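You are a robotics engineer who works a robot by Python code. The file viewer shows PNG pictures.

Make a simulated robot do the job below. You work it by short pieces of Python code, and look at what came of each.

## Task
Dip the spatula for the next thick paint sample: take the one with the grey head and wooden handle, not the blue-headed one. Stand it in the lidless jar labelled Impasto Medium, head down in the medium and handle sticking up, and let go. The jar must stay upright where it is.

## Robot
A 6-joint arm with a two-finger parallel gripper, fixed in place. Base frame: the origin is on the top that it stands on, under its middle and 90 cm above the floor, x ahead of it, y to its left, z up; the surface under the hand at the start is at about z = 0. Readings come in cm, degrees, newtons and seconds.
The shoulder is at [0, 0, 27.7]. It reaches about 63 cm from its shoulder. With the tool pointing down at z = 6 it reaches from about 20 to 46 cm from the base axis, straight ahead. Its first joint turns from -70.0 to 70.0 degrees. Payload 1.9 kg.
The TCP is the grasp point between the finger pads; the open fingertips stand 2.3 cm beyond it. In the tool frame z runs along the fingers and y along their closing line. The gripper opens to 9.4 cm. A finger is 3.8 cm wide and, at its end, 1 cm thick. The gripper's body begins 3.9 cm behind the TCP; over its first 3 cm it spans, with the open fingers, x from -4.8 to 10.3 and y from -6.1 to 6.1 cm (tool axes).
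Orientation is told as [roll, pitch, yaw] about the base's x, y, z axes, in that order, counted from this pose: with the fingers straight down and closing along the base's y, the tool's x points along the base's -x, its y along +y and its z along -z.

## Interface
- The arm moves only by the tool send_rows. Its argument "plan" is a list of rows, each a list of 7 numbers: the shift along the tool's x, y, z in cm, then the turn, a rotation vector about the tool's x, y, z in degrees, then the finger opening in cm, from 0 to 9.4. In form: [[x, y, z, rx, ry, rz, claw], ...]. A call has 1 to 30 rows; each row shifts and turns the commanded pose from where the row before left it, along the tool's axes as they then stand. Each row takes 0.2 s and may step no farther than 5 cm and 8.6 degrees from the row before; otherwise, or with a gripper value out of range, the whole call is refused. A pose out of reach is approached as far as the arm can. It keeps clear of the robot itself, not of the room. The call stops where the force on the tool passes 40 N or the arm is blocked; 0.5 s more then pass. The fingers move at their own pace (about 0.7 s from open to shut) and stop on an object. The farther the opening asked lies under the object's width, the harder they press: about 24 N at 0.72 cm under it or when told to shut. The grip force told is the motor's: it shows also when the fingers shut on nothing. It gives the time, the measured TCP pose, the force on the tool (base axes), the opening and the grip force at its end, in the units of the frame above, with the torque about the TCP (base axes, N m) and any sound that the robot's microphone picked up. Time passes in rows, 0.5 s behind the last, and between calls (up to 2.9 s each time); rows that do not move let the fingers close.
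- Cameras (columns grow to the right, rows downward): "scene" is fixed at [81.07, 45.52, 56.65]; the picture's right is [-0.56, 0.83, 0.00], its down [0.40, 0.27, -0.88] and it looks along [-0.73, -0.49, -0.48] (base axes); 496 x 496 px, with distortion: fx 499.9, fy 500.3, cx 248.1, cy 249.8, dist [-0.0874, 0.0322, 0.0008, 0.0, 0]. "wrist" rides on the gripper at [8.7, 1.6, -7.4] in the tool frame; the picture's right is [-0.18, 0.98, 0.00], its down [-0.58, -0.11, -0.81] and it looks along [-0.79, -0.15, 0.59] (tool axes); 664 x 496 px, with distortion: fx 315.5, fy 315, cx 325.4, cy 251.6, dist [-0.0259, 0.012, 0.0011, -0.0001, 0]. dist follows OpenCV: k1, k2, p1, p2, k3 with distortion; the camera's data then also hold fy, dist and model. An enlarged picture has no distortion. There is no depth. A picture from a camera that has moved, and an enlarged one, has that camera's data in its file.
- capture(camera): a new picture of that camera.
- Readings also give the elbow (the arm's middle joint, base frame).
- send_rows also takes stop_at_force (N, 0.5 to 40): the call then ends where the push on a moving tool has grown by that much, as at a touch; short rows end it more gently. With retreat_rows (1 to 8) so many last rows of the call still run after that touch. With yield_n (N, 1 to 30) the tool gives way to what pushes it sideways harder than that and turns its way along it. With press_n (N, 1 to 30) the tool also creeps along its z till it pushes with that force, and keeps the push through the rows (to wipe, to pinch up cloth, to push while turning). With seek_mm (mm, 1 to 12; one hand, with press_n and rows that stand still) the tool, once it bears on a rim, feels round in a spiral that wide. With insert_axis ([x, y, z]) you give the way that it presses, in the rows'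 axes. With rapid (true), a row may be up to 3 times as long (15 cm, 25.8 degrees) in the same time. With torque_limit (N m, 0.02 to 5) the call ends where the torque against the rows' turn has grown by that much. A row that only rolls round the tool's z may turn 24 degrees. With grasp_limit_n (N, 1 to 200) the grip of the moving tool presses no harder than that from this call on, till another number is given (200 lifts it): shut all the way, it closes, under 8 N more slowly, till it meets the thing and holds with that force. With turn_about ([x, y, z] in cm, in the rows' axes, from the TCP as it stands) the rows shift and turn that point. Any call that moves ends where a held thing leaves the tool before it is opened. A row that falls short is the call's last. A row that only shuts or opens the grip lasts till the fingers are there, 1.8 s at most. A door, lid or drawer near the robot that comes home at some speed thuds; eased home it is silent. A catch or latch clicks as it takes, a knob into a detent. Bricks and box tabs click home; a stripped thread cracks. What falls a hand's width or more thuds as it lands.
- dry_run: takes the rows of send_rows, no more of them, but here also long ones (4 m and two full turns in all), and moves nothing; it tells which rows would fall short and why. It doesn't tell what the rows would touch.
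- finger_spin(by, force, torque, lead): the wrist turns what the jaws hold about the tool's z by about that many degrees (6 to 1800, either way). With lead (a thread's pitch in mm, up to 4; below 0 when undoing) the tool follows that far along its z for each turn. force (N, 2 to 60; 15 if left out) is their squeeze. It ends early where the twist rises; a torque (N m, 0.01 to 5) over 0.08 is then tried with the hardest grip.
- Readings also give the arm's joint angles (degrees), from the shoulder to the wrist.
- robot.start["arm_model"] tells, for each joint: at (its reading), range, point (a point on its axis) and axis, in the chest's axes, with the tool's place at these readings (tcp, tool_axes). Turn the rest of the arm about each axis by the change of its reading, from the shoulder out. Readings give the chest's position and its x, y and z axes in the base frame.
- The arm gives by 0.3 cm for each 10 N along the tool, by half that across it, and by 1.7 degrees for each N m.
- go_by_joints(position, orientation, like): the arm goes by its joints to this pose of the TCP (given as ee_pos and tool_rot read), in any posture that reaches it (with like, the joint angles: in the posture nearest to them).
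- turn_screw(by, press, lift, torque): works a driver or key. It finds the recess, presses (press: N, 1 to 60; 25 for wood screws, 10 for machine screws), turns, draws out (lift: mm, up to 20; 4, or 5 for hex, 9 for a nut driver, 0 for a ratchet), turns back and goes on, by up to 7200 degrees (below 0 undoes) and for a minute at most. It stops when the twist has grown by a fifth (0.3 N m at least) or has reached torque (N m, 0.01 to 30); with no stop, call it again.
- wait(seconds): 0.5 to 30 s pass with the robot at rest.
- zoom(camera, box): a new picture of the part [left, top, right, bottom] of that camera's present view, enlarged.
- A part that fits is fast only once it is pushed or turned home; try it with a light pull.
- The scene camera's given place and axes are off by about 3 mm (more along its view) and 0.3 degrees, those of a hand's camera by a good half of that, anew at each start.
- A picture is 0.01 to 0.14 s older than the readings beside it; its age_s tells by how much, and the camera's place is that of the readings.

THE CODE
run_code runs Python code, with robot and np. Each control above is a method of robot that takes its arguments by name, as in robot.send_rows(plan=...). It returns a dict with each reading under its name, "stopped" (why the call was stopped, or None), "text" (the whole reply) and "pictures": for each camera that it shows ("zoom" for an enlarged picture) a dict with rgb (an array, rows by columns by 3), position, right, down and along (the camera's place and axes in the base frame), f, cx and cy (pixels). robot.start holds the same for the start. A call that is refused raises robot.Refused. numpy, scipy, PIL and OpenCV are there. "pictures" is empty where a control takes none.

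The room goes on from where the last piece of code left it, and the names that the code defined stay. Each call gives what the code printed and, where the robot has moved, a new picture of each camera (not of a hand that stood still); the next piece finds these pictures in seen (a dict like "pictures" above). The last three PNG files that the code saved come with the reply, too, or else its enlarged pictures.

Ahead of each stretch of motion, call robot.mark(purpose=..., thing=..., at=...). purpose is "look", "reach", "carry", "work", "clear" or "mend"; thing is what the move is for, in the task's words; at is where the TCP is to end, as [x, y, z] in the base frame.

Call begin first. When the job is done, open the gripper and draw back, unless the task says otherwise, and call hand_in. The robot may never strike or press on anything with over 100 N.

Request:
begin()

```text
The code runs in /workdir/runs/start0.
time: 0.0
ee_pos: [21.75, 14.16, 32.56]
tool_rot: [0.0, 0.0, 0.0]
force: [0.3, -0.1, -0.4]
wrist_torque: [0.01, -0.01, -0.01]
width: 9.4
finger_force: 0.0
joint angles: [-33.0, 7.8, 0.0, 99.1, -25.3, 86.8, 7.8]
elbow: [4.83, 3.29, 52.99]
chest position: [0.04, 0.06, 27.73]
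chest axes: [[1.0, -0.0002, 0.0], [0.0002, 1.0, 0.0], [0.0, 0.0, 1.0]]
at 0 s; pictures: scene, wrist
```

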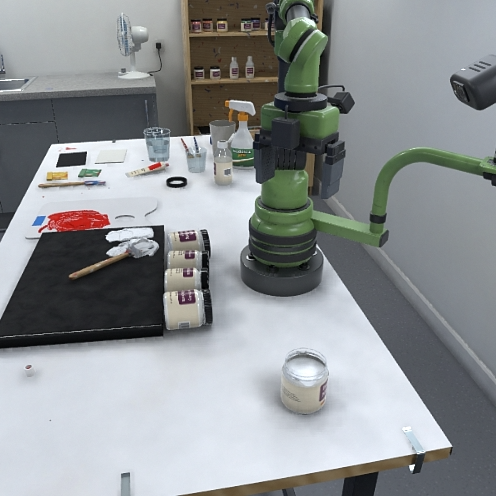

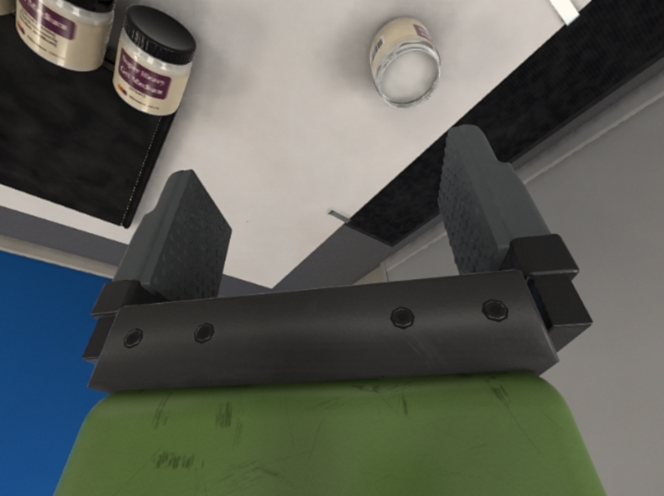

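```python
print(robot.start.keys())
print(robot.start['arm_model'])
from PIL import Image
for k,v in robot.start['pictures'].items():
    print(k,{a:b for a,b in v.items() if a!='rgb'})
z1=robot.zoom(camera='scene',box=[55,195,175,315])
z2=robot.zoom(camera='scene',box=[260,335,350,425])
z3=robot.zoom(camera='scene',box=[20,100,270,350])
print(z1['text'])
print({a:b for a,b in z1['pictures']['zoom'].items() if a!='rgb'})
```

```text
dict_keys(['stopped', 'text', 'time', 'ee_pos', 'tool_rot', 'force', 'wrist_torque', 'width', 'finger_force', 'joint angles', 'elbow', 'chest position', 'chest axes', 'pictures', 'arm_model'])
{'at': [-33.05, 7.83, 0.0, 99.11, -25.29, 86.79, 7.81], 'range': [[-68.0, 68.0], [-84.0, 118.0], [0.0, 0.0], [2.0, 147.0], [-164.0, 164.0], [-164.0, 164.0], [-172.0, 172.0]], 'point': [[0.0, 0.0, -10.7], [0.0, 0.0, 0.0], [0.88, 0.57, 7.66], [4.96, 3.23, 25.19], [10.75, 6.99, 25.63], [21.79, 14.17, 21.62], [21.79, 14.18, 15.62]], 'axis': [[0.0, 0.0, -1.0], [-0.5453, 0.8382, 0.0], [0.0, 0.0, 0.0], [-0.5453, 0.8382, 0.0], [0.8018, 0.5217, -0.2914], [-0.1163, 0.8584, -0.4997], [0.0005, 0.0006, -1.0]], 'slides': [False, False, False, False, False, False, False], 'tcp': [21.79, 14.18, 4.92], 'tool_axes': [[-1.0, 0.0014, -0.0005], [0.0014, 1.0, 0.0006], [0.0005, 0.0006, -1.0]]}
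scene {'position': array([81.07, 45.52, 56.65]), 'right': array([-0.5566,  0.8308,  0.    ]), 'down': array([ 0.3973,  0.2662, -0.8782]), 'along': array([-0.7296, -0.4888, -0.4783]), 'f': 499.9, 'cx': 248.1, 'cy': 249.8, 'fy': 500.3, 'dist': array([-0.0874,  0.0322,  0.0008,  0.    ,  0.    ]), 'model': 'radial', 'age_s': 0.1}
wrist {'position': array([13.18, 15.74, 39.99]), 'right': array([1.862e-01, 9.825e-01, 5.000e-04]), 'down': array([ 0.5811, -0.1105,  0.8062]), 'along': array([ 0.7922, -0.1498, -0.5915]), 'f': 315.5, 'cx': 325.4, 'cy': 251.6, 'fy': 315.0, 'dist': array([-0.0259,  0.012 ,  0.0011, -0.0001,  0.    ]), 'model': 'radial', 'age_s': 0.11}
4.05 times; it has an f, cx and cy of its own
{'position': array([81.07, 45.52, 56.65]), 'right': array([-0.5566,  0.8308,  0.    ]), 'down': array([ 0.3973,  0.2662, -0.8782]), 'along': array([-0.7296, -0.4888, -0.4783]), 'f': 2022.8, 'cx': 792.1, 'cy': 226.8, 'age_s': 0.1}
at 0 s; pictures: 002_zoom.png, 003_zoom.png, 004_zoom.png
```

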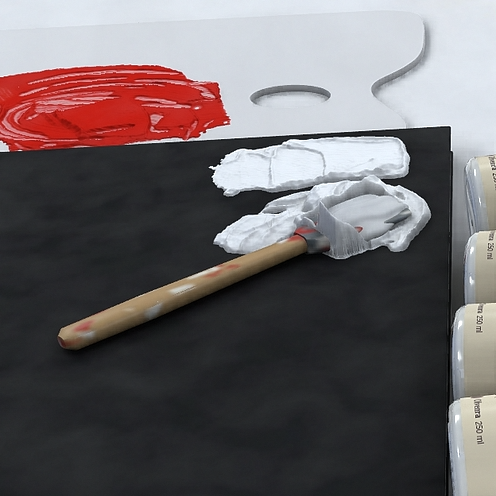

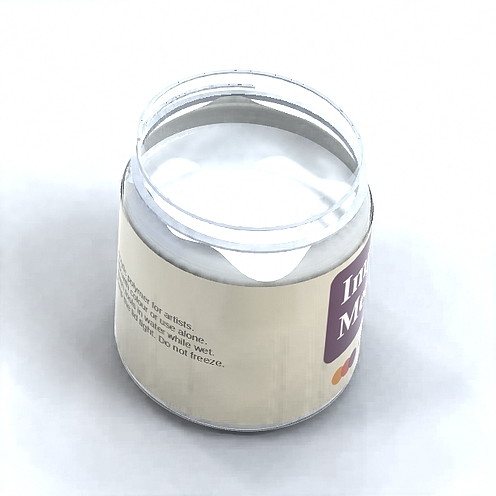

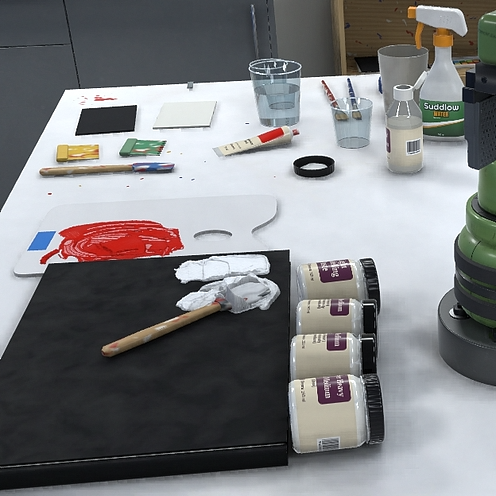

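```python
import cv2
from scipy.spatial.transform import Rotation as Rot
def ray(p,u,v):
    fy=p.get('fy',p['f'])
    K=np.array([[p['f'],0,p['cx']],[0,fy,p['cy']],[0,0,1.]])
    d=np.array(p.get('dist',np.zeros(5)),float)
    x,y=cv2.undistortPoints(np.array([[[u,v]]],float),K,d)[0,0]
    r=x*np.array(p['right'])+y*np.array(p['down'])+np.array(p['along'])
    return np.array(p['position'],float), r/np.linalg.norm(r)
def onz(p,u,v,z):
    o,r=ray(p,u,v); return o+r*(z-o[2])/r[2]
def proj(p,X):
    X=np.atleast_2d(X)-np.array(p['position'])
    c=np.stack([X@p['right'],X@p['down'],X@p['along']],1)
    fy=p.get('fy',p['f'])
    K=np.array([[p['f'],0,p['cx']],[0,fy,p['cy']],[0,0,1.]])
    d=np.array(p.get('dist',np.zeros(5)),float)
    return cv2.projectPoints(c.astype(float),np.zeros(3),np.zeros(3),K,d)[0][:,0]
def tri(obs):
    A=np.zeros((3,3));b=np.zeros(3);rs=[]
    for p,u,v in obs:
        o,r=ray(p,u,v);M=np.eye(3)-np.outer(r,r);A+=M;b+=M@o;rs.append((o,M))
    X=np.linalg.solve(A,b)
    return X,[np.linalg.norm(M@(X-o)) for o,M in rs]
np.set_printoptions(precision=2,suppress=True)
Z1=z1['pictures']['zoom'];Z2=z2['pictures']['zoom'];Z3=z3['pictures']['zoom']
S0=robot.start['pictures']['scene'];W0=robot.start['pictures']['wrist']
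Z4=robot.zoom(camera='wrist',box=[345,0,465,120])['pictures']['zoom']
Z5=robot.zoom(camera='wrist',box=[0,0,250,250])['pictures']['zoom']
Z6=robot.zoom(camera='scene',box=[115,220,170,275])['pictures']['zoom']
```

```text
at 0 s; pictures: 005_zoom.png, 006_zoom.png, 007_zoom.png
```

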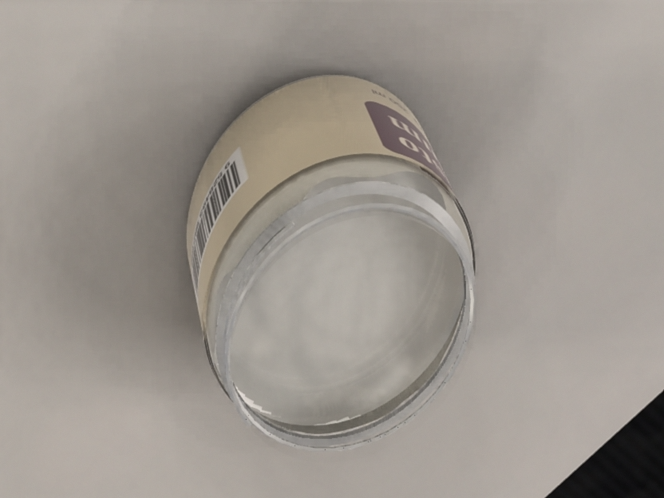

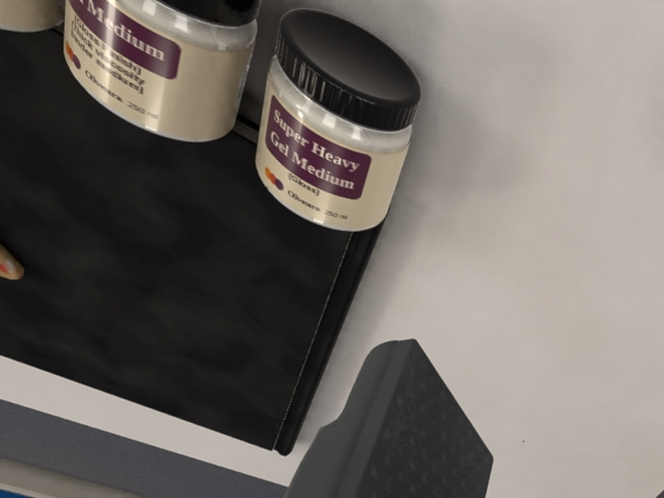

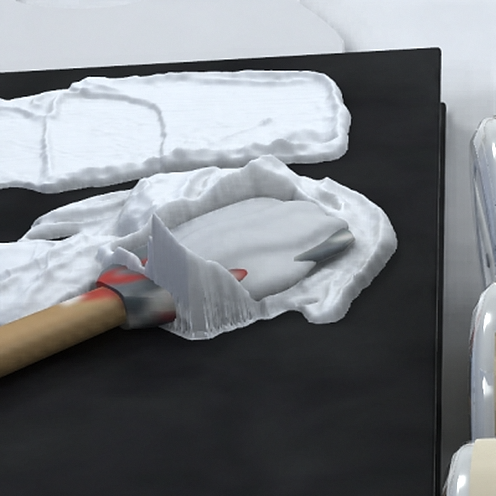

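```python
print('handle end',tri([(Z1,62,340),(Z5,21,273)]))
print('canvas corner near jar top', tri([(S0,163,325),(Z5,352,232)]))
print('canvas far corner', onz(W0,124,225,3.5), onz(W0,129,227,0))
from scipy.optimize import least_squares
rim2=[(136,150),(160,97),(205,74),(250,69),(300,80),(345,110),(367,160),(355,195),(320,223),(260,233),(200,220),(155,187)]
rim4=[(216,350),(222,305),(250,255),(300,213),(360,193),(410,200),(455,240),(474,295),(465,345),(425,402),(375,438),(325,448),(270,437),(230,398)]
def res(x):
    r=[]
    for p,pts in((Z2,rim2),(Z4,rim4)):
        for u,v in pts:
            X=onz(p,u,v,x[2]); r.append(np.hypot(X[0]-x[0],X[1]-x[1])-x[3])
    return r
s=least_squares(res,[30,25,8,3]);print(s.x,np.array(s.fun))
for z in (3,3.5,4,4.5,5):
    print(z,'end',onz(Z1,62,340,z),'ferr',onz(Z1,305,241,z),'tip',onz(Z1,410,210,z))
print('jar bottom front',onz(Z2,240,434,0))
print('canvas bottom corner',onz(S0,163,336,0),onz(S0,0,348,0))
print('base',onz(S0,282,295,0))
```

```text
handle end (array([ 29.29, -33.36,   2.49]), [np.float64(0.3250629892408489), np.float64(0.32506298924085103)])
canvas corner near jar top (array([30.15, -7.63,  2.85]), [np.float64(0.8276365594891674), np.float64(0.8276365594891608)])
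canvas far corner [ 47.55 -26.94   3.5 ] [ 51.56 -30.48   0.  ]
[29.62 21.21  7.24  3.14] [-0.07 -0.07  0.05  0.15  0.15  0.07  0.04  0.08  0.18  0.15  0.07 -0.07
  0.05  0.06 -0.   -0.08 -0.11 -0.14 -0.19 -0.08 -0.03 -0.08 -0.02 -0.07
 -0.04 -0.  ]
3 end [ 29.55 -33.19   3.  ] ferr [ 15.43 -30.56   3.  ] tip [  9.56 -28.28   3.  ]
3.5 end [ 30.03 -32.45   3.5 ] ferr [ 16.04 -29.85   3.5 ] tip [ 10.23 -27.6    3.5 ]
4 end [ 30.51 -31.72   4.  ] ferr [ 16.65 -29.14   4.  ] tip [ 10.9  -26.91   4.  ]
4.5 end [ 30.99 -30.98   4.5 ] ferr [ 17.26 -28.43   4.5 ] tip [ 11.56 -26.22   4.5 ]
5 end [ 31.47 -30.25   5.  ] ferr [ 17.87 -27.72   5.  ] tip [ 12.23 -25.53   5.  ]
jar bottom front [32.48 22.92  0.  ]
canvas bottom corner [30.23 -7.04 -0.  ] [ 49.29 -28.69   0.  ]
base [6.77 4.04 0.  ]
at 0 s; pictures: none, as the robot has not moved
```

```python
Z7=robot.zoom(camera='scene',box=[230,30,496,296])['pictures']['zoom']
Z8=robot.zoom(camera='scene',box=[130,280,220,370])['pictures']['zoom']
Z9=robot.zoom(camera='scene',box=[30,140,120,230])['pictures']['zoom']
```

```text
at 0 s; pictures: 008_zoom.png, 009_zoom.png, 010_zoom.png
```

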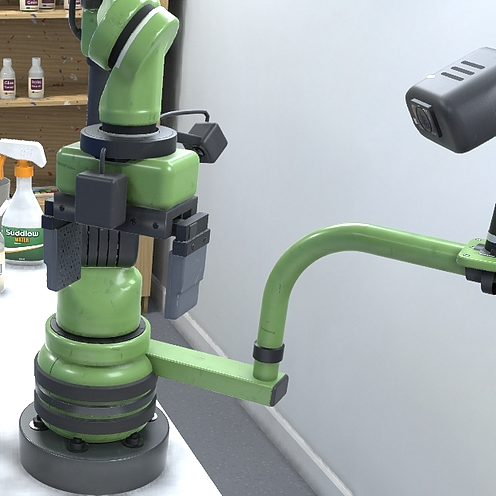

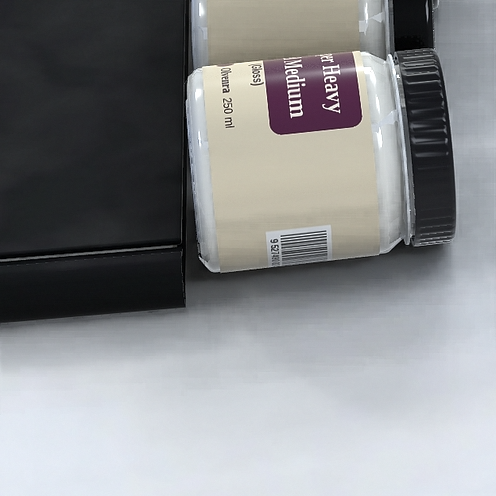

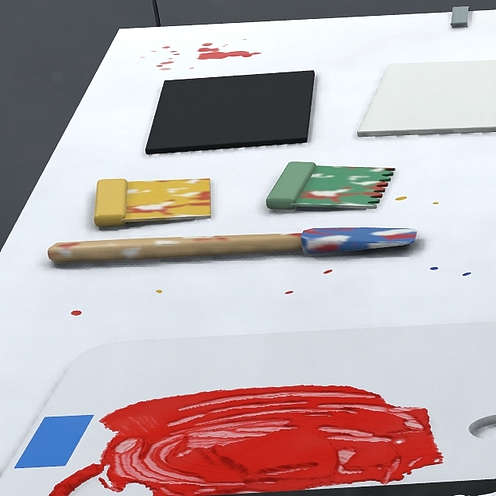

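```python
b=onz(Z8,185,307,0);print('canvas corner',b)
for h in (1.5,1.8,2,2.2): print(h,proj(Z8,[b[0],b[1],h]))
for z in (8,10,12): print('bracket',z,onz(Z7,152,345,z),onz(Z7,265,378,z))
for z in (18,20,22,24): print('tube',z,onz(Z7,330,238,z),onz(Z7,490,260,z))
for (u,v) in [(168,235),(207,233),(167,297),(209,295)]: print('jars',onz(S0,u,v,6.5))
for (u,v) in [(164,226),(42,232)]: print('canvas',onz(S0,u,v,1.9))
AM=robot.start['arm_model']
q0=np.array(AM['at']);PT=np.array(AM['point']);AX=np.array(AM['axis']);RG=np.array(AM['range'])
CH=np.array(robot.start['chest position'])
def fk(q,full=False):
    R=np.eye(3);t=np.zeros(3);pts=[]
    for i in range(7):
        pts.append(R@PT[i]+t+CH)
        if i==2: continue
        Ri=Rot.from_rotvec(AX[i]/np.linalg.norm(AX[i])*np.radians(q[i]-q0[i])).as_matrix()
        t=t+R@(PT[i]-Ri@PT[i]);R=R@Ri
    p=R@np.array(AM['tcp'])+t+CH;Rt=R@np.array(AM['tool_axes']).T
    return (p,Rt,np.array(pts)) if full else (p,Rt)
idx=[0,1,3,4,5,6]
def ik(p,R,qs):
    def f(x):
        q=np.zeros(7);q[idx]=x;pp,RR=fk(q)
        return np.r_[pp-p,20*Rot.from_matrix(RR@R.T).as_rotvec()]
    x0=np.clip(np.array(qs,float)[idx],RG[idx,0]+.01,RG[idx,1]-.01)
    s=least_squares(f,x0,bounds=(RG[idx,0],RG[idx,1]))
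    q=np.zeros(7);q[idx]=s.x
    return q,np.linalg.norm(s.fun)
R0=np.diag([-1.,1,-1])
def Rrpy(r): return Rot.from_euler('xyz',r,degrees=True).as_matrix()@R0
def rpy(R): return Rot.from_matrix(R@R0.T).as_euler('xyz',degrees=True)
print(fk(q0))
E=np.array([29.3,-33.5,2.6]);F=np.array([15.0,-31.1,2.6]);hd=(F-E)/np.linalg.norm(F-E);print(hd)
def graspR(tilt,flip):
    z=np.cos(np.radians(tilt))*np.array([0,0,-1.])+np.sin(np.radians(tilt))*hd
    y=np.cross([0,0,-1.],hd)*(-1 if flip else 1);return np.stack([np.cross(y,z),y,z],1)
for flip in (0,1):
  for d in (3,5,7):
    for tilt in (0,10,15,20,25,30):
        q,e=ik(E+hd*d,graspR(tilt,flip),[50,60,0,50,-25,80,(-130 if flip else 40)])
        q2,e2=ik(E+hd*d,graspR(tilt,flip),[50,60,0,50,-25,80,(130 if flip else -40)])
        if e2<e:q,e=q2,e2
        print(flip,d,tilt,q,round(e,2))
```

```text
canvas corner [30.21 -7.    0.  ]
1.5 [[181.27 270.69]]
1.8 [[180.52 263.33]]
2 [[180.02 258.42]]
2.2 [[179.51 253.49]]
bracket 8 [-16.66  -1.28   8.  ] [-15.64  14.52   8.  ]
bracket 10 [-12.64   0.65  10.  ] [-11.66  15.79  10.  ]
bracket 12 [-8.62  2.57 12.  ] [-7.69 17.07 12.  ]
tube 18 [-42.31  12.36  18.  ] [-44.72  32.48  18.  ]
tube 20 [-35.92  14.08  20.  ] [-38.21  33.15  20.  ]
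tube 22 [-29.54  15.79  22.  ] [-31.7   33.83  22.  ]
tube 24 [-23.16  17.51  24.  ] [-25.2  34.5  24. ]
jars [  8.77 -24.36   6.5 ]
jars [  3.16 -17.74   6.5 ]
jars [27.34 -7.97  6.5 ]
jars [22.61 -2.12  6.5 ]
canvas [ -1.07 -34.98   1.9 ]
canvas [ 18.39 -58.22   1.9 ]
(array([21.83, 14.24, 32.65]), array([[-1.,  0.,  0.],
       [ 0.,  1.,  0.],
       [-0.,  0., -1.]]))
[-0.99  0.17  0.  ]
0 3 0 [ 51.49  77.04   0.    55.32 -14.77  55.6  -56.74] 0.0
0 3 10 [ 48.99  85.21   0.    36.01 -29.23  78.79 -58.63] 0.0
0 3 15 [ 47.85  95.79   0.    12.24 -40.43 100.78 -67.52] 0.13
0 3 20 [ 46.78  96.01   0.    12.23 -44.64 104.03 -67.77] 1.02
0 3 25 [ 45.78  96.3    0.    12.23 -48.81 107.35 -68.36] 1.92
0 3 30 [ 44.82  96.66   0.    12.23 -52.99 110.76 -69.29] 2.83
0 5 0 [ 53.37  73.58   0.    64.28 -12.85  49.05 -56.7 ] 0.0
0 5 10 [ 50.68  79.42   0.    50.16 -26.48  68.35 -55.4 ] 0.0
0 5 15 [ 49.46  83.88   0.    40.21 -33.19  80.26 -57.9 ] 0.0
0 5 20 [ 48.33  91.57   0.    23.28 -42.19  97.43 -64.8 ] 0.0
0 5 25 [ 47.27  96.78   0.    12.23 -50.21 109.29 -70.56] 0.72
0 5 30 [ 46.27  97.19   0.    12.23 -54.48 112.66 -71.41] 1.61
0 7 0 [ 55.38  70.82   0.    71.75 -11.28  43.49 -57.14] 0.0
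0 7 10 [ 52.5   75.5    0.    60.16 -25.    60.83 -53.57] 0.0
0 7 15 [ 51.2   78.78   0.    52.85 -30.99  70.76 -54.5 ] 0.0
0 7 20 [ 49.98  82.98   0.    43.79 -37.23  82.02 -57.27] 0.0
0 7 25 [ 48.86  89.13   0.    30.69 -44.96  96.36 -63.11] 0.0
0 7 30 [ 47.81  97.74   0.    12.23 -55.94 114.41 -73.55] 0.42
1 3 0 [ 51.51  77.04   0.    55.31 -14.77  55.61 123.24] 0.0
1 3 10 [ 49.01  85.21   0.    36.01 -29.23  78.79 121.36] 0.0
1 3 15 [ 47.87  95.78   0.    12.24 -40.44 100.78 112.46] 0.13
1 3 20 [ 46.8   96.     0.    12.23 -44.65 104.03 112.21] 1.02
1 3 25 [ 45.8   96.3    0.    12.23 -48.82 107.36 111.62] 1.92
1 3 30 [ 44.84  96.66   0.    12.23 -53.   110.76 110.69] 2.83
1 5 0 [ 53.39  73.59   0.    64.27 -12.85  49.06 123.27] 0.0
1 5 10 [ 50.71  79.42   0.    50.16 -26.48  68.35 124.58] 0.0
1 5 15 [ 49.49  83.87   0.    40.21 -33.19  80.26 122.08] 0.0
1 5 20 [ 48.35  91.56   0.    23.3  -42.19  97.42 115.19] 0.0
1 5 25 [ 47.29  96.78   0.    12.23 -50.22 109.29 109.42] 0.72
1 5 30 [ 46.29  97.18   0.    12.23 -54.49 112.66 108.57] 1.61
1 7 0 [ 55.41  70.82   0.    71.74 -11.28  43.5  122.83] 0.0
1 7 10 [ 52.53  75.5    0.    60.15 -25.    60.83 126.41] 0.0
1 7 15 [ 51.22  78.77   0.    52.85 -30.99  70.76 125.48] 0.0
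1 7 20 [ 50.    82.98   0.    43.79 -37.24  82.02 122.71] 0.0
1 7 25 [ 48.88  89.12   0.    30.69 -44.97  96.35 116.87] 0.0
1 7 30 [ 47.83  97.74   0.    12.23 -55.95 114.41 106.43] 0.42
at 0 s; pictures: none, as the robot has not moved
```

```python
J=np.array([29.5,21.3,0])
def finalR(tilt,flip,psi):
    h=np.array([np.cos(np.radians(psi)),np.sin(np.radians(psi)),0])
    z=np.cos(np.radians(tilt))*h+np.sin(np.radians(tilt))*np.array([0,0,-1.])
    y=np.cross(h,[0,0,-1.])*(-1 if flip else 1);return np.stack([np.cross(y,z),y,z],1)
rng=np.random.default_rng(0)
def allik(p,R,n=12):
    out=[]
    for k in range(n):
        qs=[-np.degrees(np.arctan2(p[1],p[0])),40,0,110,rng.uniform(-160,160),rng.uniform(-160,160),rng.uniform(-170,170)]
        q,e=ik(p,R,qs)
        if e<0.05 and not any(np.abs(q-o).max()<2 for o in out): out.append(q)
    return out
for flip in (0,1):
  for psi in (-40,-10,10,35,60,90,115):
    R=finalR(10,flip,psi)
    for zz in (27,17):
        print(flip,psi,zz,[np.round(q[idx]).tolist() for q in allik(J+[0,0,zz]-1.8*R[:,2],R)])
```

```text
0 -40 27 [[-65.0, 48.0, 89.0, 145.0, -113.0, -5.0], [-65.0, 48.0, 89.0, -110.0, 113.0, 101.0]]
0 -40 17 [[-65.0, 65.0, 86.0, -106.0, 107.0, 117.0], [-65.0, 65.0, 86.0, 142.0, -107.0, 6.0]]
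0 -10 27 [[-65.0, 34.0, 122.0, -126.0, 89.0, 130.0], [-65.0, 34.0, 122.0, 106.0, -89.0, 2.0]]
0 -10 17 [[-65.0, 56.0, 119.0, -133.0, 94.0, 147.0], [-65.0, 56.0, 119.0, 104.0, -94.0, 23.0]]
0 10 27 [[-58.0, 28.0, 138.0, 75.0, -84.0, 14.0]]
0 10 17 [[-58.0, 55.0, 135.0, 80.0, -105.0, 40.0]]
0 35 27 []
0 35 17 [[-37.0, 56.0, 144.0, 138.0, 124.0, 137.0], [-37.0, 56.0, 144.0, 45.0, -124.0, 44.0]]
0 60 27 [[-15.0, 28.0, 139.0, -23.0, -84.0, 34.0], [-15.0, 28.0, 139.0, 108.0, 84.0, 165.0]]
0 60 17 [[-15.0, 55.0, 136.0, -10.0, -106.0, 26.0], [-15.0, 55.0, 136.0, 102.0, 106.0, 139.0]]
0 90 27 [[-6.0, 37.0, 113.0, -62.0, -94.0, 58.0]]
0 90 17 [[-6.0, 57.0, 111.0, -58.0, -95.0, 41.0], [-6.0, 58.0, 111.0, 65.0, 95.0, 164.0]]
0 115 27 [[-7.0, 50.0, 84.0, -70.0, -117.0, 83.0]]
0 115 17 [[-7.0, 66.0, 82.0, -74.0, -111.0, 67.0]]
1 -40 27 [[-65.0, 48.0, 89.0, -110.0, 113.0, -79.0]]
1 -40 17 [[-65.0, 65.0, 86.0, -106.0, 107.0, -63.0]]
1 -10 27 [[-65.0, 34.0, 122.0, -126.0, 89.0, -50.0]]
1 -10 17 [[-65.0, 56.0, 119.0, -133.0, 94.0, -33.0], [-65.0, 56.0, 119.0, 104.0, -94.0, -157.0]]
1 10 27 [[-57.0, 28.0, 138.0, -154.0, 84.0, -35.0], [-57.0, 28.0, 138.0, 74.0, -84.0, -166.0]]
1 10 17 []
1 35 27 []
1 35 17 [[-37.0, 56.0, 144.0, 45.0, -124.0, -136.0], [-37.0, 56.0, 144.0, 138.0, 124.0, -43.0]]
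1 60 27 [[-15.0, 28.0, 139.0, -23.0, -84.0, -146.0], [-15.0, 28.0, 139.0, 108.0, 84.0, -15.0]]
1 60 17 [[-15.0, 55.0, 136.0, 102.0, 106.0, -41.0], [-15.0, 55.0, 136.0, -10.0, -106.0, -154.0]]
1 90 27 [[-6.0, 38.0, 113.0, 62.0, 94.0, 2.0], [-6.0, 37.0, 113.0, -62.0, -94.0, -122.0]]
1 90 17 [[-6.0, 58.0, 111.0, 65.0, 95.0, -16.0], [-6.0, 58.0, 110.0, -58.0, -95.0, -139.0]]
1 115 27 [[-7.0, 50.0, 84.0, -70.0, -117.0, -97.0], [-7.0, 50.0, 84.0, 31.0, 117.0, 4.0]]
1 115 17 [[-7.0, 66.0, 81.0, 34.0, 111.0, -5.0], [-7.0, 66.0, 81.0, -74.0, -111.0, -113.0]]
at 0 s; pictures: none, as the robot has not moved
```

```python
def rows_from(poses,claws,p,R):
    rows=[]
    for (pp,RR),c in zip(poses,claws):
        d=R.T@(pp-p);rv=Rot.from_matrix(R.T@RR).as_rotvec(degrees=True)
        rows.append([*map(float,d),*map(float,rv),float(c)]);p,R=pp,RR
    return rows
def prof(n,a=0.2):
    t=(np.arange(n)+.5)/n;v=np.minimum(1,np.minimum(t,1-t)/a);return np.cumsum(v)/v.sum()
def maxstep(rows):
    r=np.array(rows);return np.linalg.norm(r[:,:3],axis=1).max(),np.linalg.norm(r[:,3:6],axis=1).max()
E=onz(Z1,62,340,3.0);F=onz(Z1,305,241,3.0);hd=(F-E)/np.linalg.norm(F-E)
G=E+hd*4.8;RG_=graspR(0,1)
pre=np.array([G[0],G[1],12.0])
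pc=np.array(robot.start['ee_pos']);Rc=Rrpy(robot.start['tool_rot'])
yaw1=rpy(RG_)[2]-360;print(G,yaw1)
r0,a0=np.hypot(*pc[:2]),np.arctan2(pc[1],pc[0]);r1,a1=np.hypot(*pre[:2]),np.arctan2(pre[1],pre[0])
poses=[];cl=[];q=q0.copy()
for s in prof(29,0.18):
    r=r0+(r1-r0)*s**1.5;a=a0+(a1-a0)*s;z=pc[2]+(pre[2]-pc[2])*s**2.2
    poses.append((np.array([r*np.cos(a),r*np.sin(a),z]),Rrpy([0,0,yaw1*s])));cl.append(9.4+(5-9.4)*min(1,s*1.5))
    q,e=ik(*poses[-1],q);print(poses[-1][0],q,round(e,2))
rows=rows_from(poses,cl,pc,Rc);print(maxstep(rows))
print(robot.dry_run(plan=rows)['text'])
for psi in (80,90,100):
    R=finalR(0,1,psi)
    for zz in (27,17): print(psi,zz,ik(J+[0,0,zz]-1.8*R[:,2],R,[-6,38,0,113,62,94,2]))
```

```text
[ 24.83 -32.31   3.  ] -190.5333939783222
[21.84 14.03 32.56] [-32.66   7.66   0.    99.59 -25.17  86.45   8.24] 0.0
[22.11 13.65 32.56] [-31.63   7.72   0.    99.52 -25.18  86.47   9.5 ] 0.0
[22.57 13.01 32.55] [-29.9    7.88   0.    99.34 -25.19  86.49  11.6 ] 0.0
[23.22 12.12 32.51] [-27.48   8.21   0.    99.02 -25.18  86.48  14.56] 0.0
[24.05 10.94 32.43] [-24.38   8.75   0.    98.55 -25.15  86.39  18.39] 0.0
[25.    9.53 32.28] [-20.77   9.52   0.    97.95 -25.06  86.16  22.89] 0.0
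[25.91  8.05 32.06] [-17.17  10.44   0.    97.34 -24.91  85.77  27.44] 0.0
[26.77  6.51 31.77] [-13.57  11.49   0.    96.72 -24.7   85.22  32.06] 0.0
[27.58  4.9  31.42] [ -9.97  12.67   0.    96.11 -24.43  84.5   36.74] 0.0
[28.34  3.22 30.99] [ -6.37  13.98   0.    95.5  -24.1   83.62  41.48] 0.0
[29.02  1.46 30.48] [ -2.77  15.41   0.    94.89 -23.71  82.59  46.28] 0.0
[29.62 -0.36 29.9 ] [  0.83  16.97   0.    94.27 -23.27  81.4   51.13] 0.0
[30.14 -2.27 29.23] [  4.43  18.66   0.    93.63 -22.79  80.08  56.02] 0.0
[30.57 -4.24 28.49] [  8.02  20.49   0.    92.96 -22.27  78.63  60.96] 0.0
[30.89 -6.28 27.66] [ 11.62  22.46   0.    92.24 -21.72  77.07  65.92] 0.0
[31.09 -8.38 26.75] [ 15.22  24.59   0.    91.44 -21.14  75.43  70.91] 0.0
[ 31.18 -10.54  25.75] [ 18.81  26.87   0.    90.54 -20.55  73.72  75.92] 0.0
[ 31.14 -12.76  24.67] [ 22.41  29.33   0.    89.5  -19.95  71.97  80.93] 0.0
[ 30.97 -15.02  23.5 ] [ 26.    31.97   0.    88.29 -19.37  70.21  85.93] 0.0
[ 30.65 -17.32  22.23] [ 29.59  34.8    0.    86.88 -18.79  68.48  90.92] 0.0
[ 30.18 -19.65  20.88] [ 33.18  37.84   0.    85.22 -18.25  66.81  95.88] 0.0
[ 29.56 -22.    19.44] [ 36.78  41.09   0.    83.24 -17.75  65.25 100.8 ] 0.0
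[ 28.77 -24.36  17.91] [ 40.37  44.57   0.    80.9  -17.31  63.87 105.66] 0.0
[ 27.82 -26.72  16.28] [ 43.96  48.32   0.    78.12 -16.94  62.71 110.44] 0.0
[ 26.86 -28.75  14.8 ] [ 47.06  51.77   0.    75.29 -16.71  61.95 114.49] 0.0
[ 26.03 -30.31  13.6 ] [ 49.46  54.62   0.    72.77 -16.58  61.56 117.57] 0.0
[ 25.38 -31.42  12.72] [ 51.18  56.75   0.    70.76 -16.54  61.4  119.73] 0.0
[ 24.97 -32.09  12.18] [ 52.21  58.08   0.    69.47 -16.53  61.37 121.01] 0.0
[ 24.83 -32.31  12.  ] [ 52.56  58.53   0.    69.02 -16.53  61.37 121.44] 0.0
(np.float64(3.022337887389468), np.float64(8.009214982822067))
every row is in reach
80 27 (array([ -6.58,  40.34,   0.  , 123.73,  73.7 , 103.24, -16.98]), np.float64(1.0976743155367541e-14))
80 17 (array([ -6.58,  63.03,   0.  , 117.17,  71.26, 109.56, -35.52]), np.float64(1.0121056268340605e-14))
90 27 (array([ -5.32,  43.56,   0.  , 113.68,  61.05, 106.6 , -11.2 ]), np.float64(1.5141153885202992e-14))
90 17 (array([ -5.32,  64.37,   0.  , 107.38,  60.53, 108.41, -26.54]), np.float64(1.5836414173683565e-10))
100 27 (array([ -5.29,  47.49,   0.  , 102.68,  48.93, 112.83,  -7.25]), np.float64(1.042704880953502e-14))
100 17 (array([ -5.29,  66.74,   0.  ,  96.44,  49.24, 111.42, -19.5 ]), np.float64(9.516270032794322e-15))
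at 0 s; pictures: scene, wrist
```

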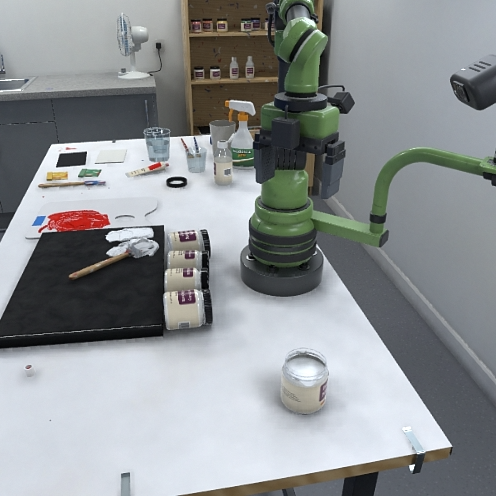

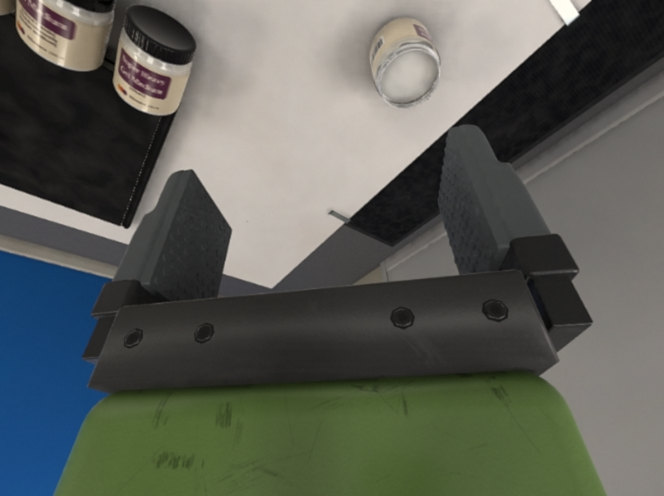

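```python
robot.mark(purpose='reach',thing='spatula with the grey head and wooden handle',at=[float(G[0]),float(G[1]),4.8])
r=robot.send_rows(plan=rows);print(r['text'])
pc,Rc=poses[-1]
```

```text
time: 6.5
ee_pos: [24.7, -32.31, 12.12]
tool_rot: [-0.2, 0.1, 169.6]
force: [0.5, 0.7, 0.4]
wrist_torque: [0.0, -0.03, 0.0]
width: 5.09
finger_force: 0.1
joint angles: [52.5, 58.3, 0.0, 69.4, -16.4, 61.3, 121.4]
elbow: [14.26, -18.42, 39.4]
joints allow a turn about the tool's z of: [50.0, -290.0]
chest position: [0.04, 0.06, 27.73]
chest axes: [[1.0, 0.0, 0.0], [0.0, 1.0, 0.0], [0.0, 0.0, 1.0]]
at 6 s; pictures: scene, wrist
```

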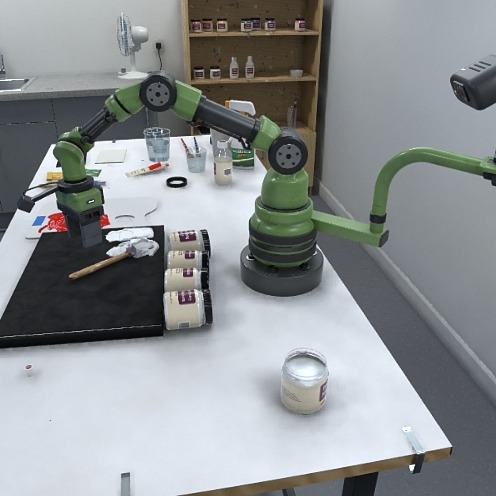

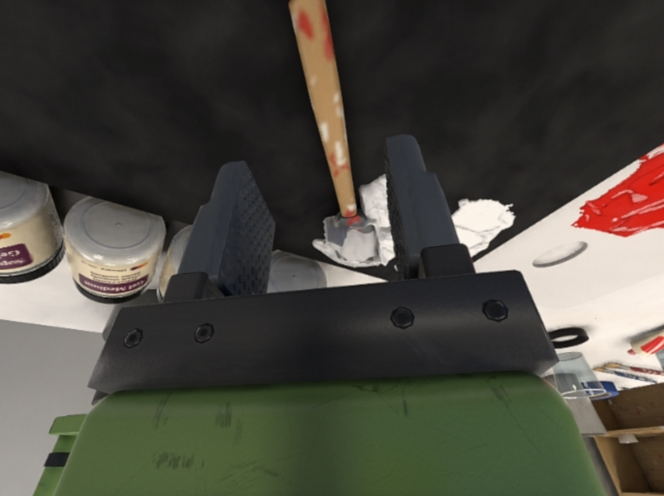

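```python
W1=seen['wrist'];S1=seen['scene']
A1=robot.zoom(camera='wrist',box=[200,0,480,280])['pictures']['zoom']
A2=robot.zoom(camera='wrist',box=[305,190,405,280])['pictures']['zoom']
A3=robot.zoom(camera='scene',box=[50,190,160,300])['pictures']['zoom']
```

```text
at 6 s; pictures: 015_zoom.png, 016_zoom.png, 017_zoom.png
```

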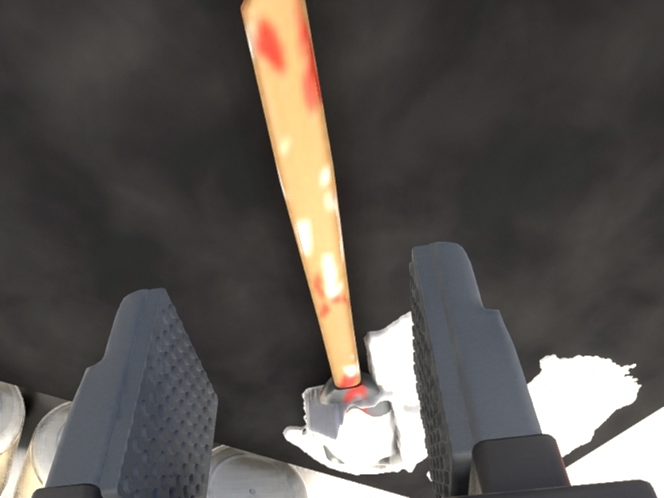

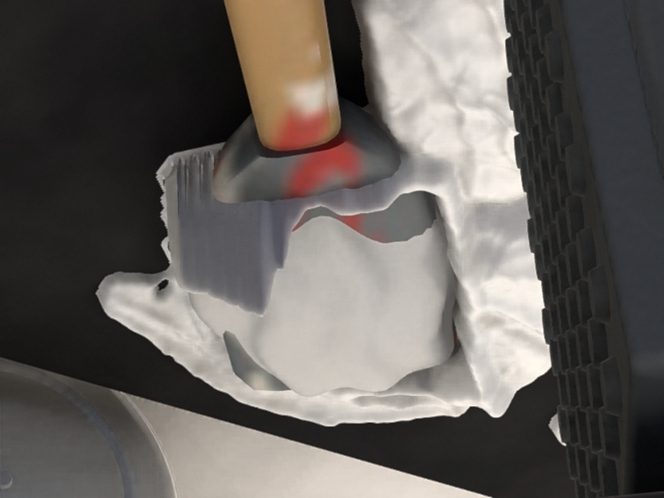

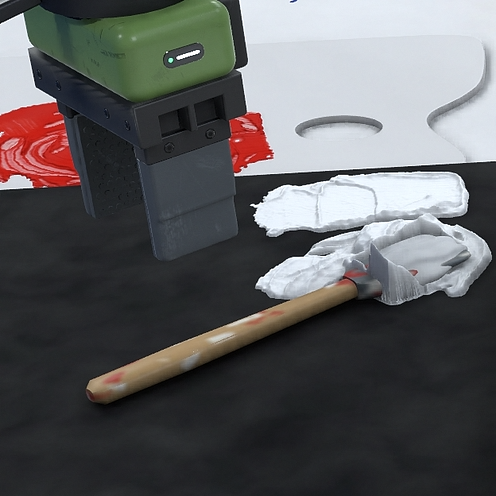

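```python
pm=np.array(r['ee_pos']);Rm=Rrpy(r['tool_rot'])
T=lambda v:pm+Rm@np.array(v,float)
w=r['width']/2
print('scene finger corners',proj(A3,[T([1.9,-w-1,2.3]),T([-1.9,-w-1,2.3]),T([1.9,-w,2.3]),T([1.9,w,2.3])]))
print('wrist finger corners',proj(A1,[T([1.9,-w,2.3]),T([-1.9,-w,2.3]),T([1.9,w,2.3]),T([1.9,w+1,2.3])]))
print('ferrule',tri([(A3,353,288),(A2,299,132)]))
print('red spot',tri([(A3,113,379),(A1,268,44)]))
print('white spot',tri([(A3,221,337),(A1,305,235)]))
print('tip',tri([(A3,470,250),(A2,280,388)]))
for z in (2.6,2.8,3.0,3.2):
    print(z)
    for (u1,u2,v) in [(243,307,20),(267,329,130),(292,342,230),(329,358,360)]:
        a=onz(A1,u1,v,z);b=onz(A1,u2,v,z);ta=Rm.T@(a-pm);tb=Rm.T@(b-pm)
        print('  ',(ta+tb)/2,'dia',round(tb[1]-ta[1],2))
    print('  end',Rm.T@(onz(A1,272,0,z)-pm),'head',[Rm.T@(onz(A2,u,v,z)-pm) for u,v in [(215,190),(402,160),(225,335),(455,300),(270,390),(440,370)]])
```

```text
scene finger corners [[166.2  266.12]
 [241.28 237.85]
 [154.71 258.78]
 [ 98.36 222.82]]
wrist finger corners [[176.87 286.66]
 [229.95 402.47]
 [420.47 246.72]
 [472.38 238.21]]
ferrule (array([ 15.59, -30.6 ,   2.83]), [np.float64(0.07586020212374578), np.float64(0.07586020212375402)])
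red spot (array([ 28.59, -32.66,   3.45]), [np.float64(0.022269413909714878), np.float64(0.02226941390972082)])
white spot (array([ 23.24, -31.56,   3.37]), [np.float64(0.09189185640705119), np.float64(0.09189185640704149)])
tip (array([  9.53, -28.36,   2.84]), [np.float64(0.1961221149429007), np.float64(0.19612211494289605)])
2.6
   [ 4.06 -0.13  9.53] dia 1.58
   [ 1.38 -0.08  9.52] dia 1.77
   [-1.86 -0.09  9.52] dia 1.65
   [-8.05 -0.02  9.51] dia 1.21
  end [ 4.46 -0.11  9.53] head [array([-10.42,  -1.39,   9.51]), array([-10.27,   1.36,   9.5 ]), array([-13.98,  -1.82,   9.5 ]), array([-13.73,   1.92,   9.49]), array([-15.68,  -1.32,   9.5 ]), array([-15.62,   1.57,   9.49])]
2.8
   [ 4.11 -0.11  9.33] dia 1.56
   [ 1.47 -0.06  9.32] dia 1.75
   [-1.74 -0.07  9.32] dia 1.63
   [-7.86  0.    9.31] dia 1.2
  end [ 4.51 -0.09  9.33] head [array([-10.19,  -1.36,   9.31]), array([-10.05,   1.36,   9.3 ]), array([-13.71,  -1.78,   9.3 ]), array([-13.46,   1.92,   9.29]), array([-15.39,  -1.29,   9.3 ]), array([-15.33,   1.56,   9.29])]
3.0
   [ 4.17 -0.09  9.13] dia 1.54
   [ 1.55 -0.05  9.12] dia 1.72
   [-1.61 -0.05  9.12] dia 1.61
   [-7.66  0.02  9.11] dia 1.18
  end [ 4.56 -0.07  9.13] head [array([-9.97, -1.32,  9.11]), array([-9.82,  1.36,  9.1 ]), array([-13.45,  -1.75,   9.1 ]), array([-13.2 ,   1.91,   9.09]), array([-15.11,  -1.26,   9.1 ]), array([-15.05,   1.56,   9.09])]
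3.2
   [ 4.22 -0.08  8.93] dia 1.53
   [ 1.64 -0.03  8.92] dia 1.7
   [-1.49 -0.03  8.92] dia 1.59
   [-7.46  0.04  8.91] dia 1.17
  end [ 4.61 -0.05  8.93] head [array([-9.74, -1.29,  8.91]), array([-9.6 ,  1.36,  8.9 ]), array([-13.18,  -1.71,   8.9 ]), array([-12.93,   1.91,   8.89]), array([-14.82,  -1.22,   8.9 ]), array([-14.76,   1.56,   8.89])]
at 6 s; pictures: none, as the robot has not moved
```

```python
zs=[11.7,11.2]+list(np.arange(10.7,5.69,-0.5))+[5.35,5.1,4.95,4.85,4.75,4.65,4.55,4.45,4.35]
tgt=pre+0.12*Rc[:,1]
poses=[(np.r_[pre[:2]+(tgt-pre)[:2]*min(1,(i+1)/8),z],Rc) for i,z in enumerate(zs)]
rows=rows_from(poses,[5-1.6*min(1,(i+1)/4) for i in range(len(zs))],pc,Rc)+[[0,0,-0.12,0,0,0,3.4]]
r=robot.send_rows(plan=rows,stop_at_force=2.5,retreat_rows=1);print(r['text'])
B1=robot.zoom(camera='scene',box=[55,225,135,305])['pictures']['zoom']
```

```text
time: 11.2
ee_pos: [24.73, -32.35, 4.43]
tool_rot: [-0.2, 0.0, 169.6]
force: [-1.0, 0.1, 0.5]
wrist_torque: [0.02, 0.02, 0.04]
width: 3.36
finger_force: 0.1
joint angles: [52.6, 70.2, 0.0, 66.1, -13.3, 51.1, 124.4]
elbow: [15.01, -19.63, 34.2]
joints allow a turn about the tool's z of: [40.0, -290.0]
chest position: [0.04, 0.06, 27.73]
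chest axes: [[1.0, 0.0, 0.0], [0.0, 1.0, 0.0], [0.0, 0.0, 1.0]]
at 11 s; pictures: scene, wrist, 019_zoom.png
```

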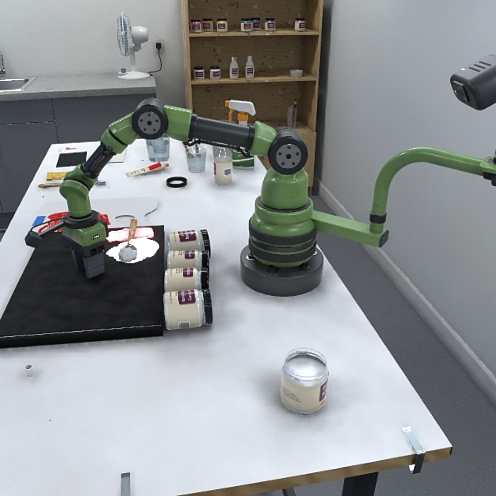

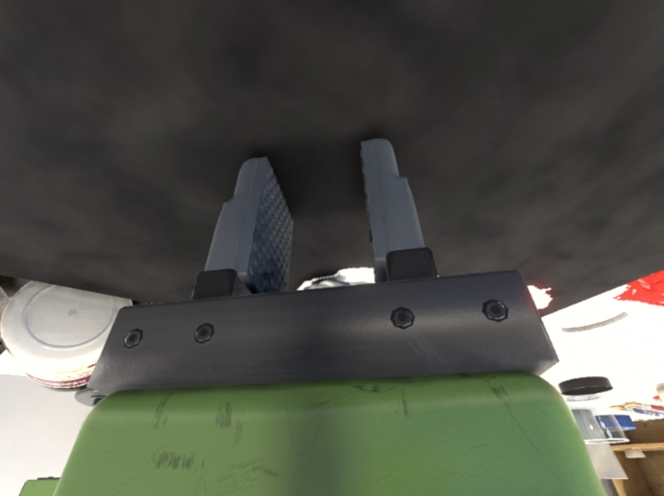

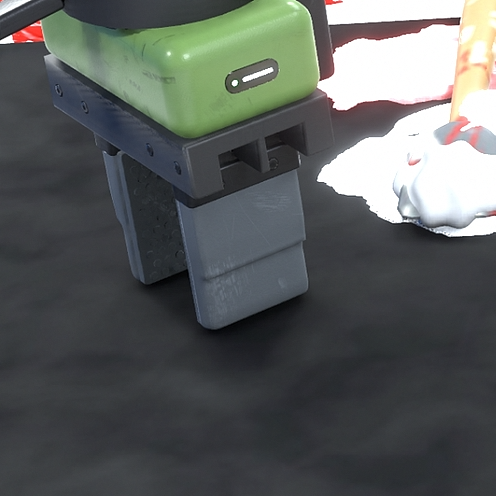

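```python
print(r['stopped'])
S2=robot.capture(camera='scene')['pictures']['scene']
B2=robot.zoom(camera='scene',box=[85,195,175,285])['pictures']['zoom']
B3=robot.zoom(camera='scene',box=[20,100,270,350])['pictures']['zoom']
B4=robot.zoom(camera='scene',box=[260,335,350,425])['pictures']['zoom']
```

```text
None
at 11 s; pictures: 022_zoom.png, 023_zoom.png, 024_zoom.png
```

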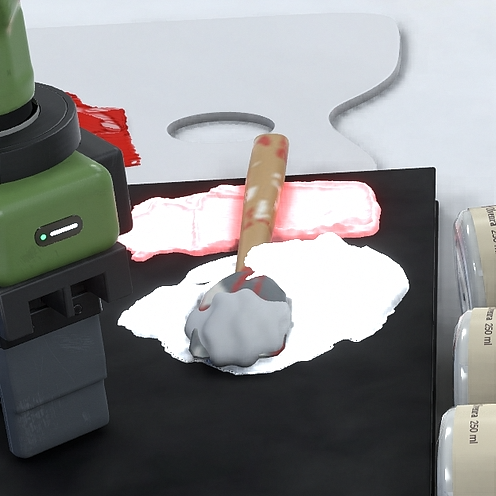

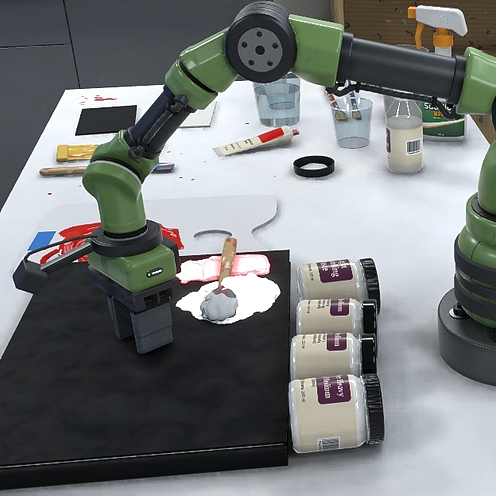

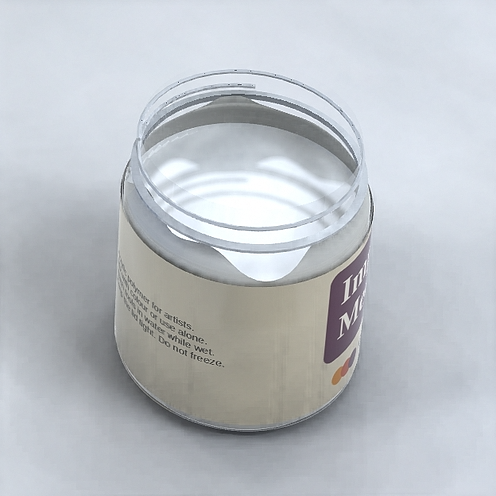

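```python
for z in (2.5,2.8,3.2,4,6,10):
    print(z,'end',onz(B2,272,140,z),'ferr',onz(B2,250,277,z),'tip',onz(B2,238,358,z))
# apparent widths
for (u1,u2,v) in [(254,288,145),(246,283,190),(241,275,230)]:
    a=onz(B2,u1,v,2.8);b=onz(B2,u2,v,2.8);print((a+b)/2,np.linalg.norm(a-b))
print(np.linalg.norm(onz(B2,188,330,2.8)-onz(B2,293,330,2.8)))
C1=robot.zoom(camera='scene',box=[100,208,162,270])['pictures']['zoom']
C2=robot.zoom(camera='wrist',box=[270,220,410,320])['pictures']['zoom']
Image.fromarray(S2['rgb']).resize((992,992),Image.LANCZOS)
```

```text
2.5 end [  1.48 -42.88   2.5 ] ferr [ 11.85 -33.75   2.5 ] tip [ 17.08 -29.09   2.5 ]
2.8 end [  1.93 -42.39   2.8 ] ferr [ 12.23 -33.31   2.8 ] tip [ 17.43 -28.67   2.8 ]
3.2 end [  2.51 -41.74   3.2 ] ferr [ 12.74 -32.72   3.2 ] tip [ 17.9  -28.12   3.2 ]
4 end [  3.69 -40.43   4.  ] ferr [ 13.76 -31.55   4.  ] tip [ 18.85 -27.02   4.  ]
6 end [  6.63 -37.17   6.  ] ferr [ 16.32 -28.62   6.  ] tip [ 21.21 -24.26   6.  ]
10 end [ 12.51 -30.64  10.  ] ferr [ 21.43 -22.77  10.  ] tip [ 25.94 -18.75  10.  ]
[  2.34 -42.03   2.8 ] 1.5828610687766014
[  5.91 -38.84   2.8 ] 1.6656199386479302
[  8.91 -36.21   2.8 ] 1.4869061801122343
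4.286226649266119
at 11 s; pictures: 025_zoom.png, 026_zoom.png
```

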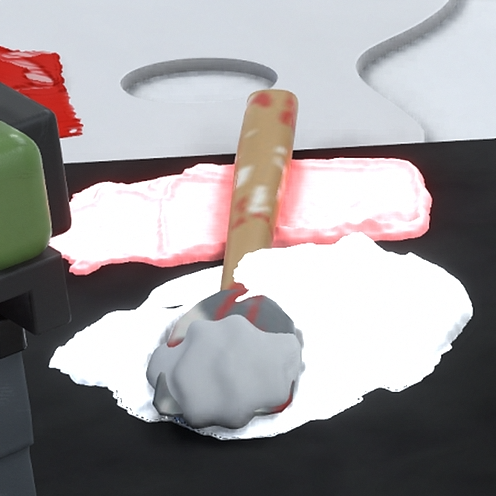

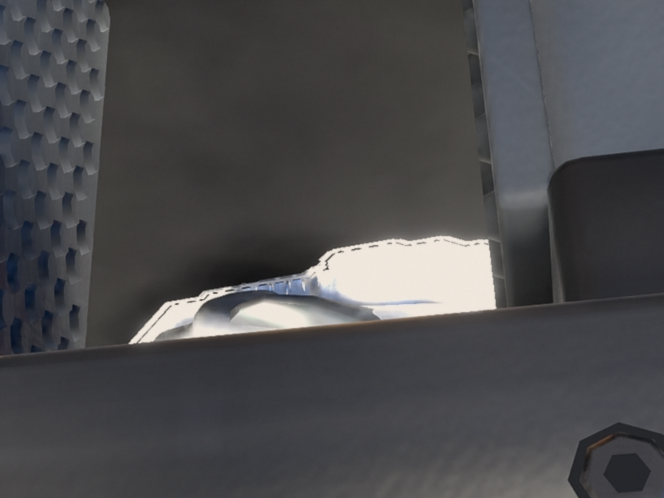

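```python
E=onz(B2,272,140,2.8);TP=onz(B2,238,358,2.8);hd=(TP-E)/np.linalg.norm(TP-E);lat=np.cross([0,0,1.],hd)
print(E,TP,hd,np.linalg.norm(TP-E))
def topview(p,z,name,E=None,hd=None,sc=30):
    lat=np.cross([0,0,1.],hd)
    a,b=np.meshgrid(np.arange(-3,24,1/sc),np.arange(8,-8,-1/sc))
    X=E[None]+a.reshape(-1,1)*hd+b.reshape(-1,1)*lat;X[:,2]=z
    uv=proj(p,X).astype(np.float32).reshape(*a.shape,2)
    im=cv2.remap(np.ascontiguousarray(p['rgb']),uv[...,0],uv[...,1],cv2.INTER_CUBIC)
    for d in range(-2,24,2):
        x=int((d+3)*sc);cv2.line(im,(x,0),(x,im.shape[0]),(0,160,255),1);cv2.putText(im,str(d),(x+2,14),0,.5,(0,160,255),1)
    for l in range(-6,8,2):
        y=int((8-l)*sc);cv2.line(im,(0,y),(im.shape[1],y),(0,160,255),1)
    Image.fromarray(im).save(name)
topview(B2,2.3,'top_new.png',E,hd)
topview(Z1,2.3,'top_old.png',E,hd)
def grasp_pose(d,t,zc=2.15):
    R=graspR(-t,1);C=E+hd*d;C[2]=zc
    return C-R@np.array([-1.7,0,2.3]),R
for d in (6,7,8,9,10,11):
    for t in range(6,40,2):
        p,R=grasp_pose(d,t);q,e=ik(p,R,[66,65,0,80,-10,50,-120])
        if e<0.02: print(d,t,p,q);break
```

```text
[  1.93 -42.39   2.8 ] [ 17.43 -28.67   2.8 ] [0.75 0.66 0.  ] 20.702283432413868
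6 34 [  6.33 -38.5    5.01] [ 67.68  65.29   0.    90.35 -81.82  39.22 -54.55]
7 30 [  6.93 -37.96   4.99] [ 67.97  64.2    0.    90.69 -74.62  36.24 -59.76]
8 28 [  7.6  -37.37   4.98] [ 67.37  63.53   0.    91.43 -70.97  35.02 -61.72]
9 24 [  8.2  -36.84   4.94] [ 67.75  62.72   0.    91.53 -62.63  32.71 -68.48]
10 22 [  8.88 -36.24   4.92] [ 67.18  62.19   0.    92.16 -58.53  31.76 -71.08]
11 18 [  9.49 -35.7    4.86] [ 67.62  61.66   0.    92.07 -49.19  30.29 -79.31]
at 11 s; pictures: top_new.png, top_old.png
```

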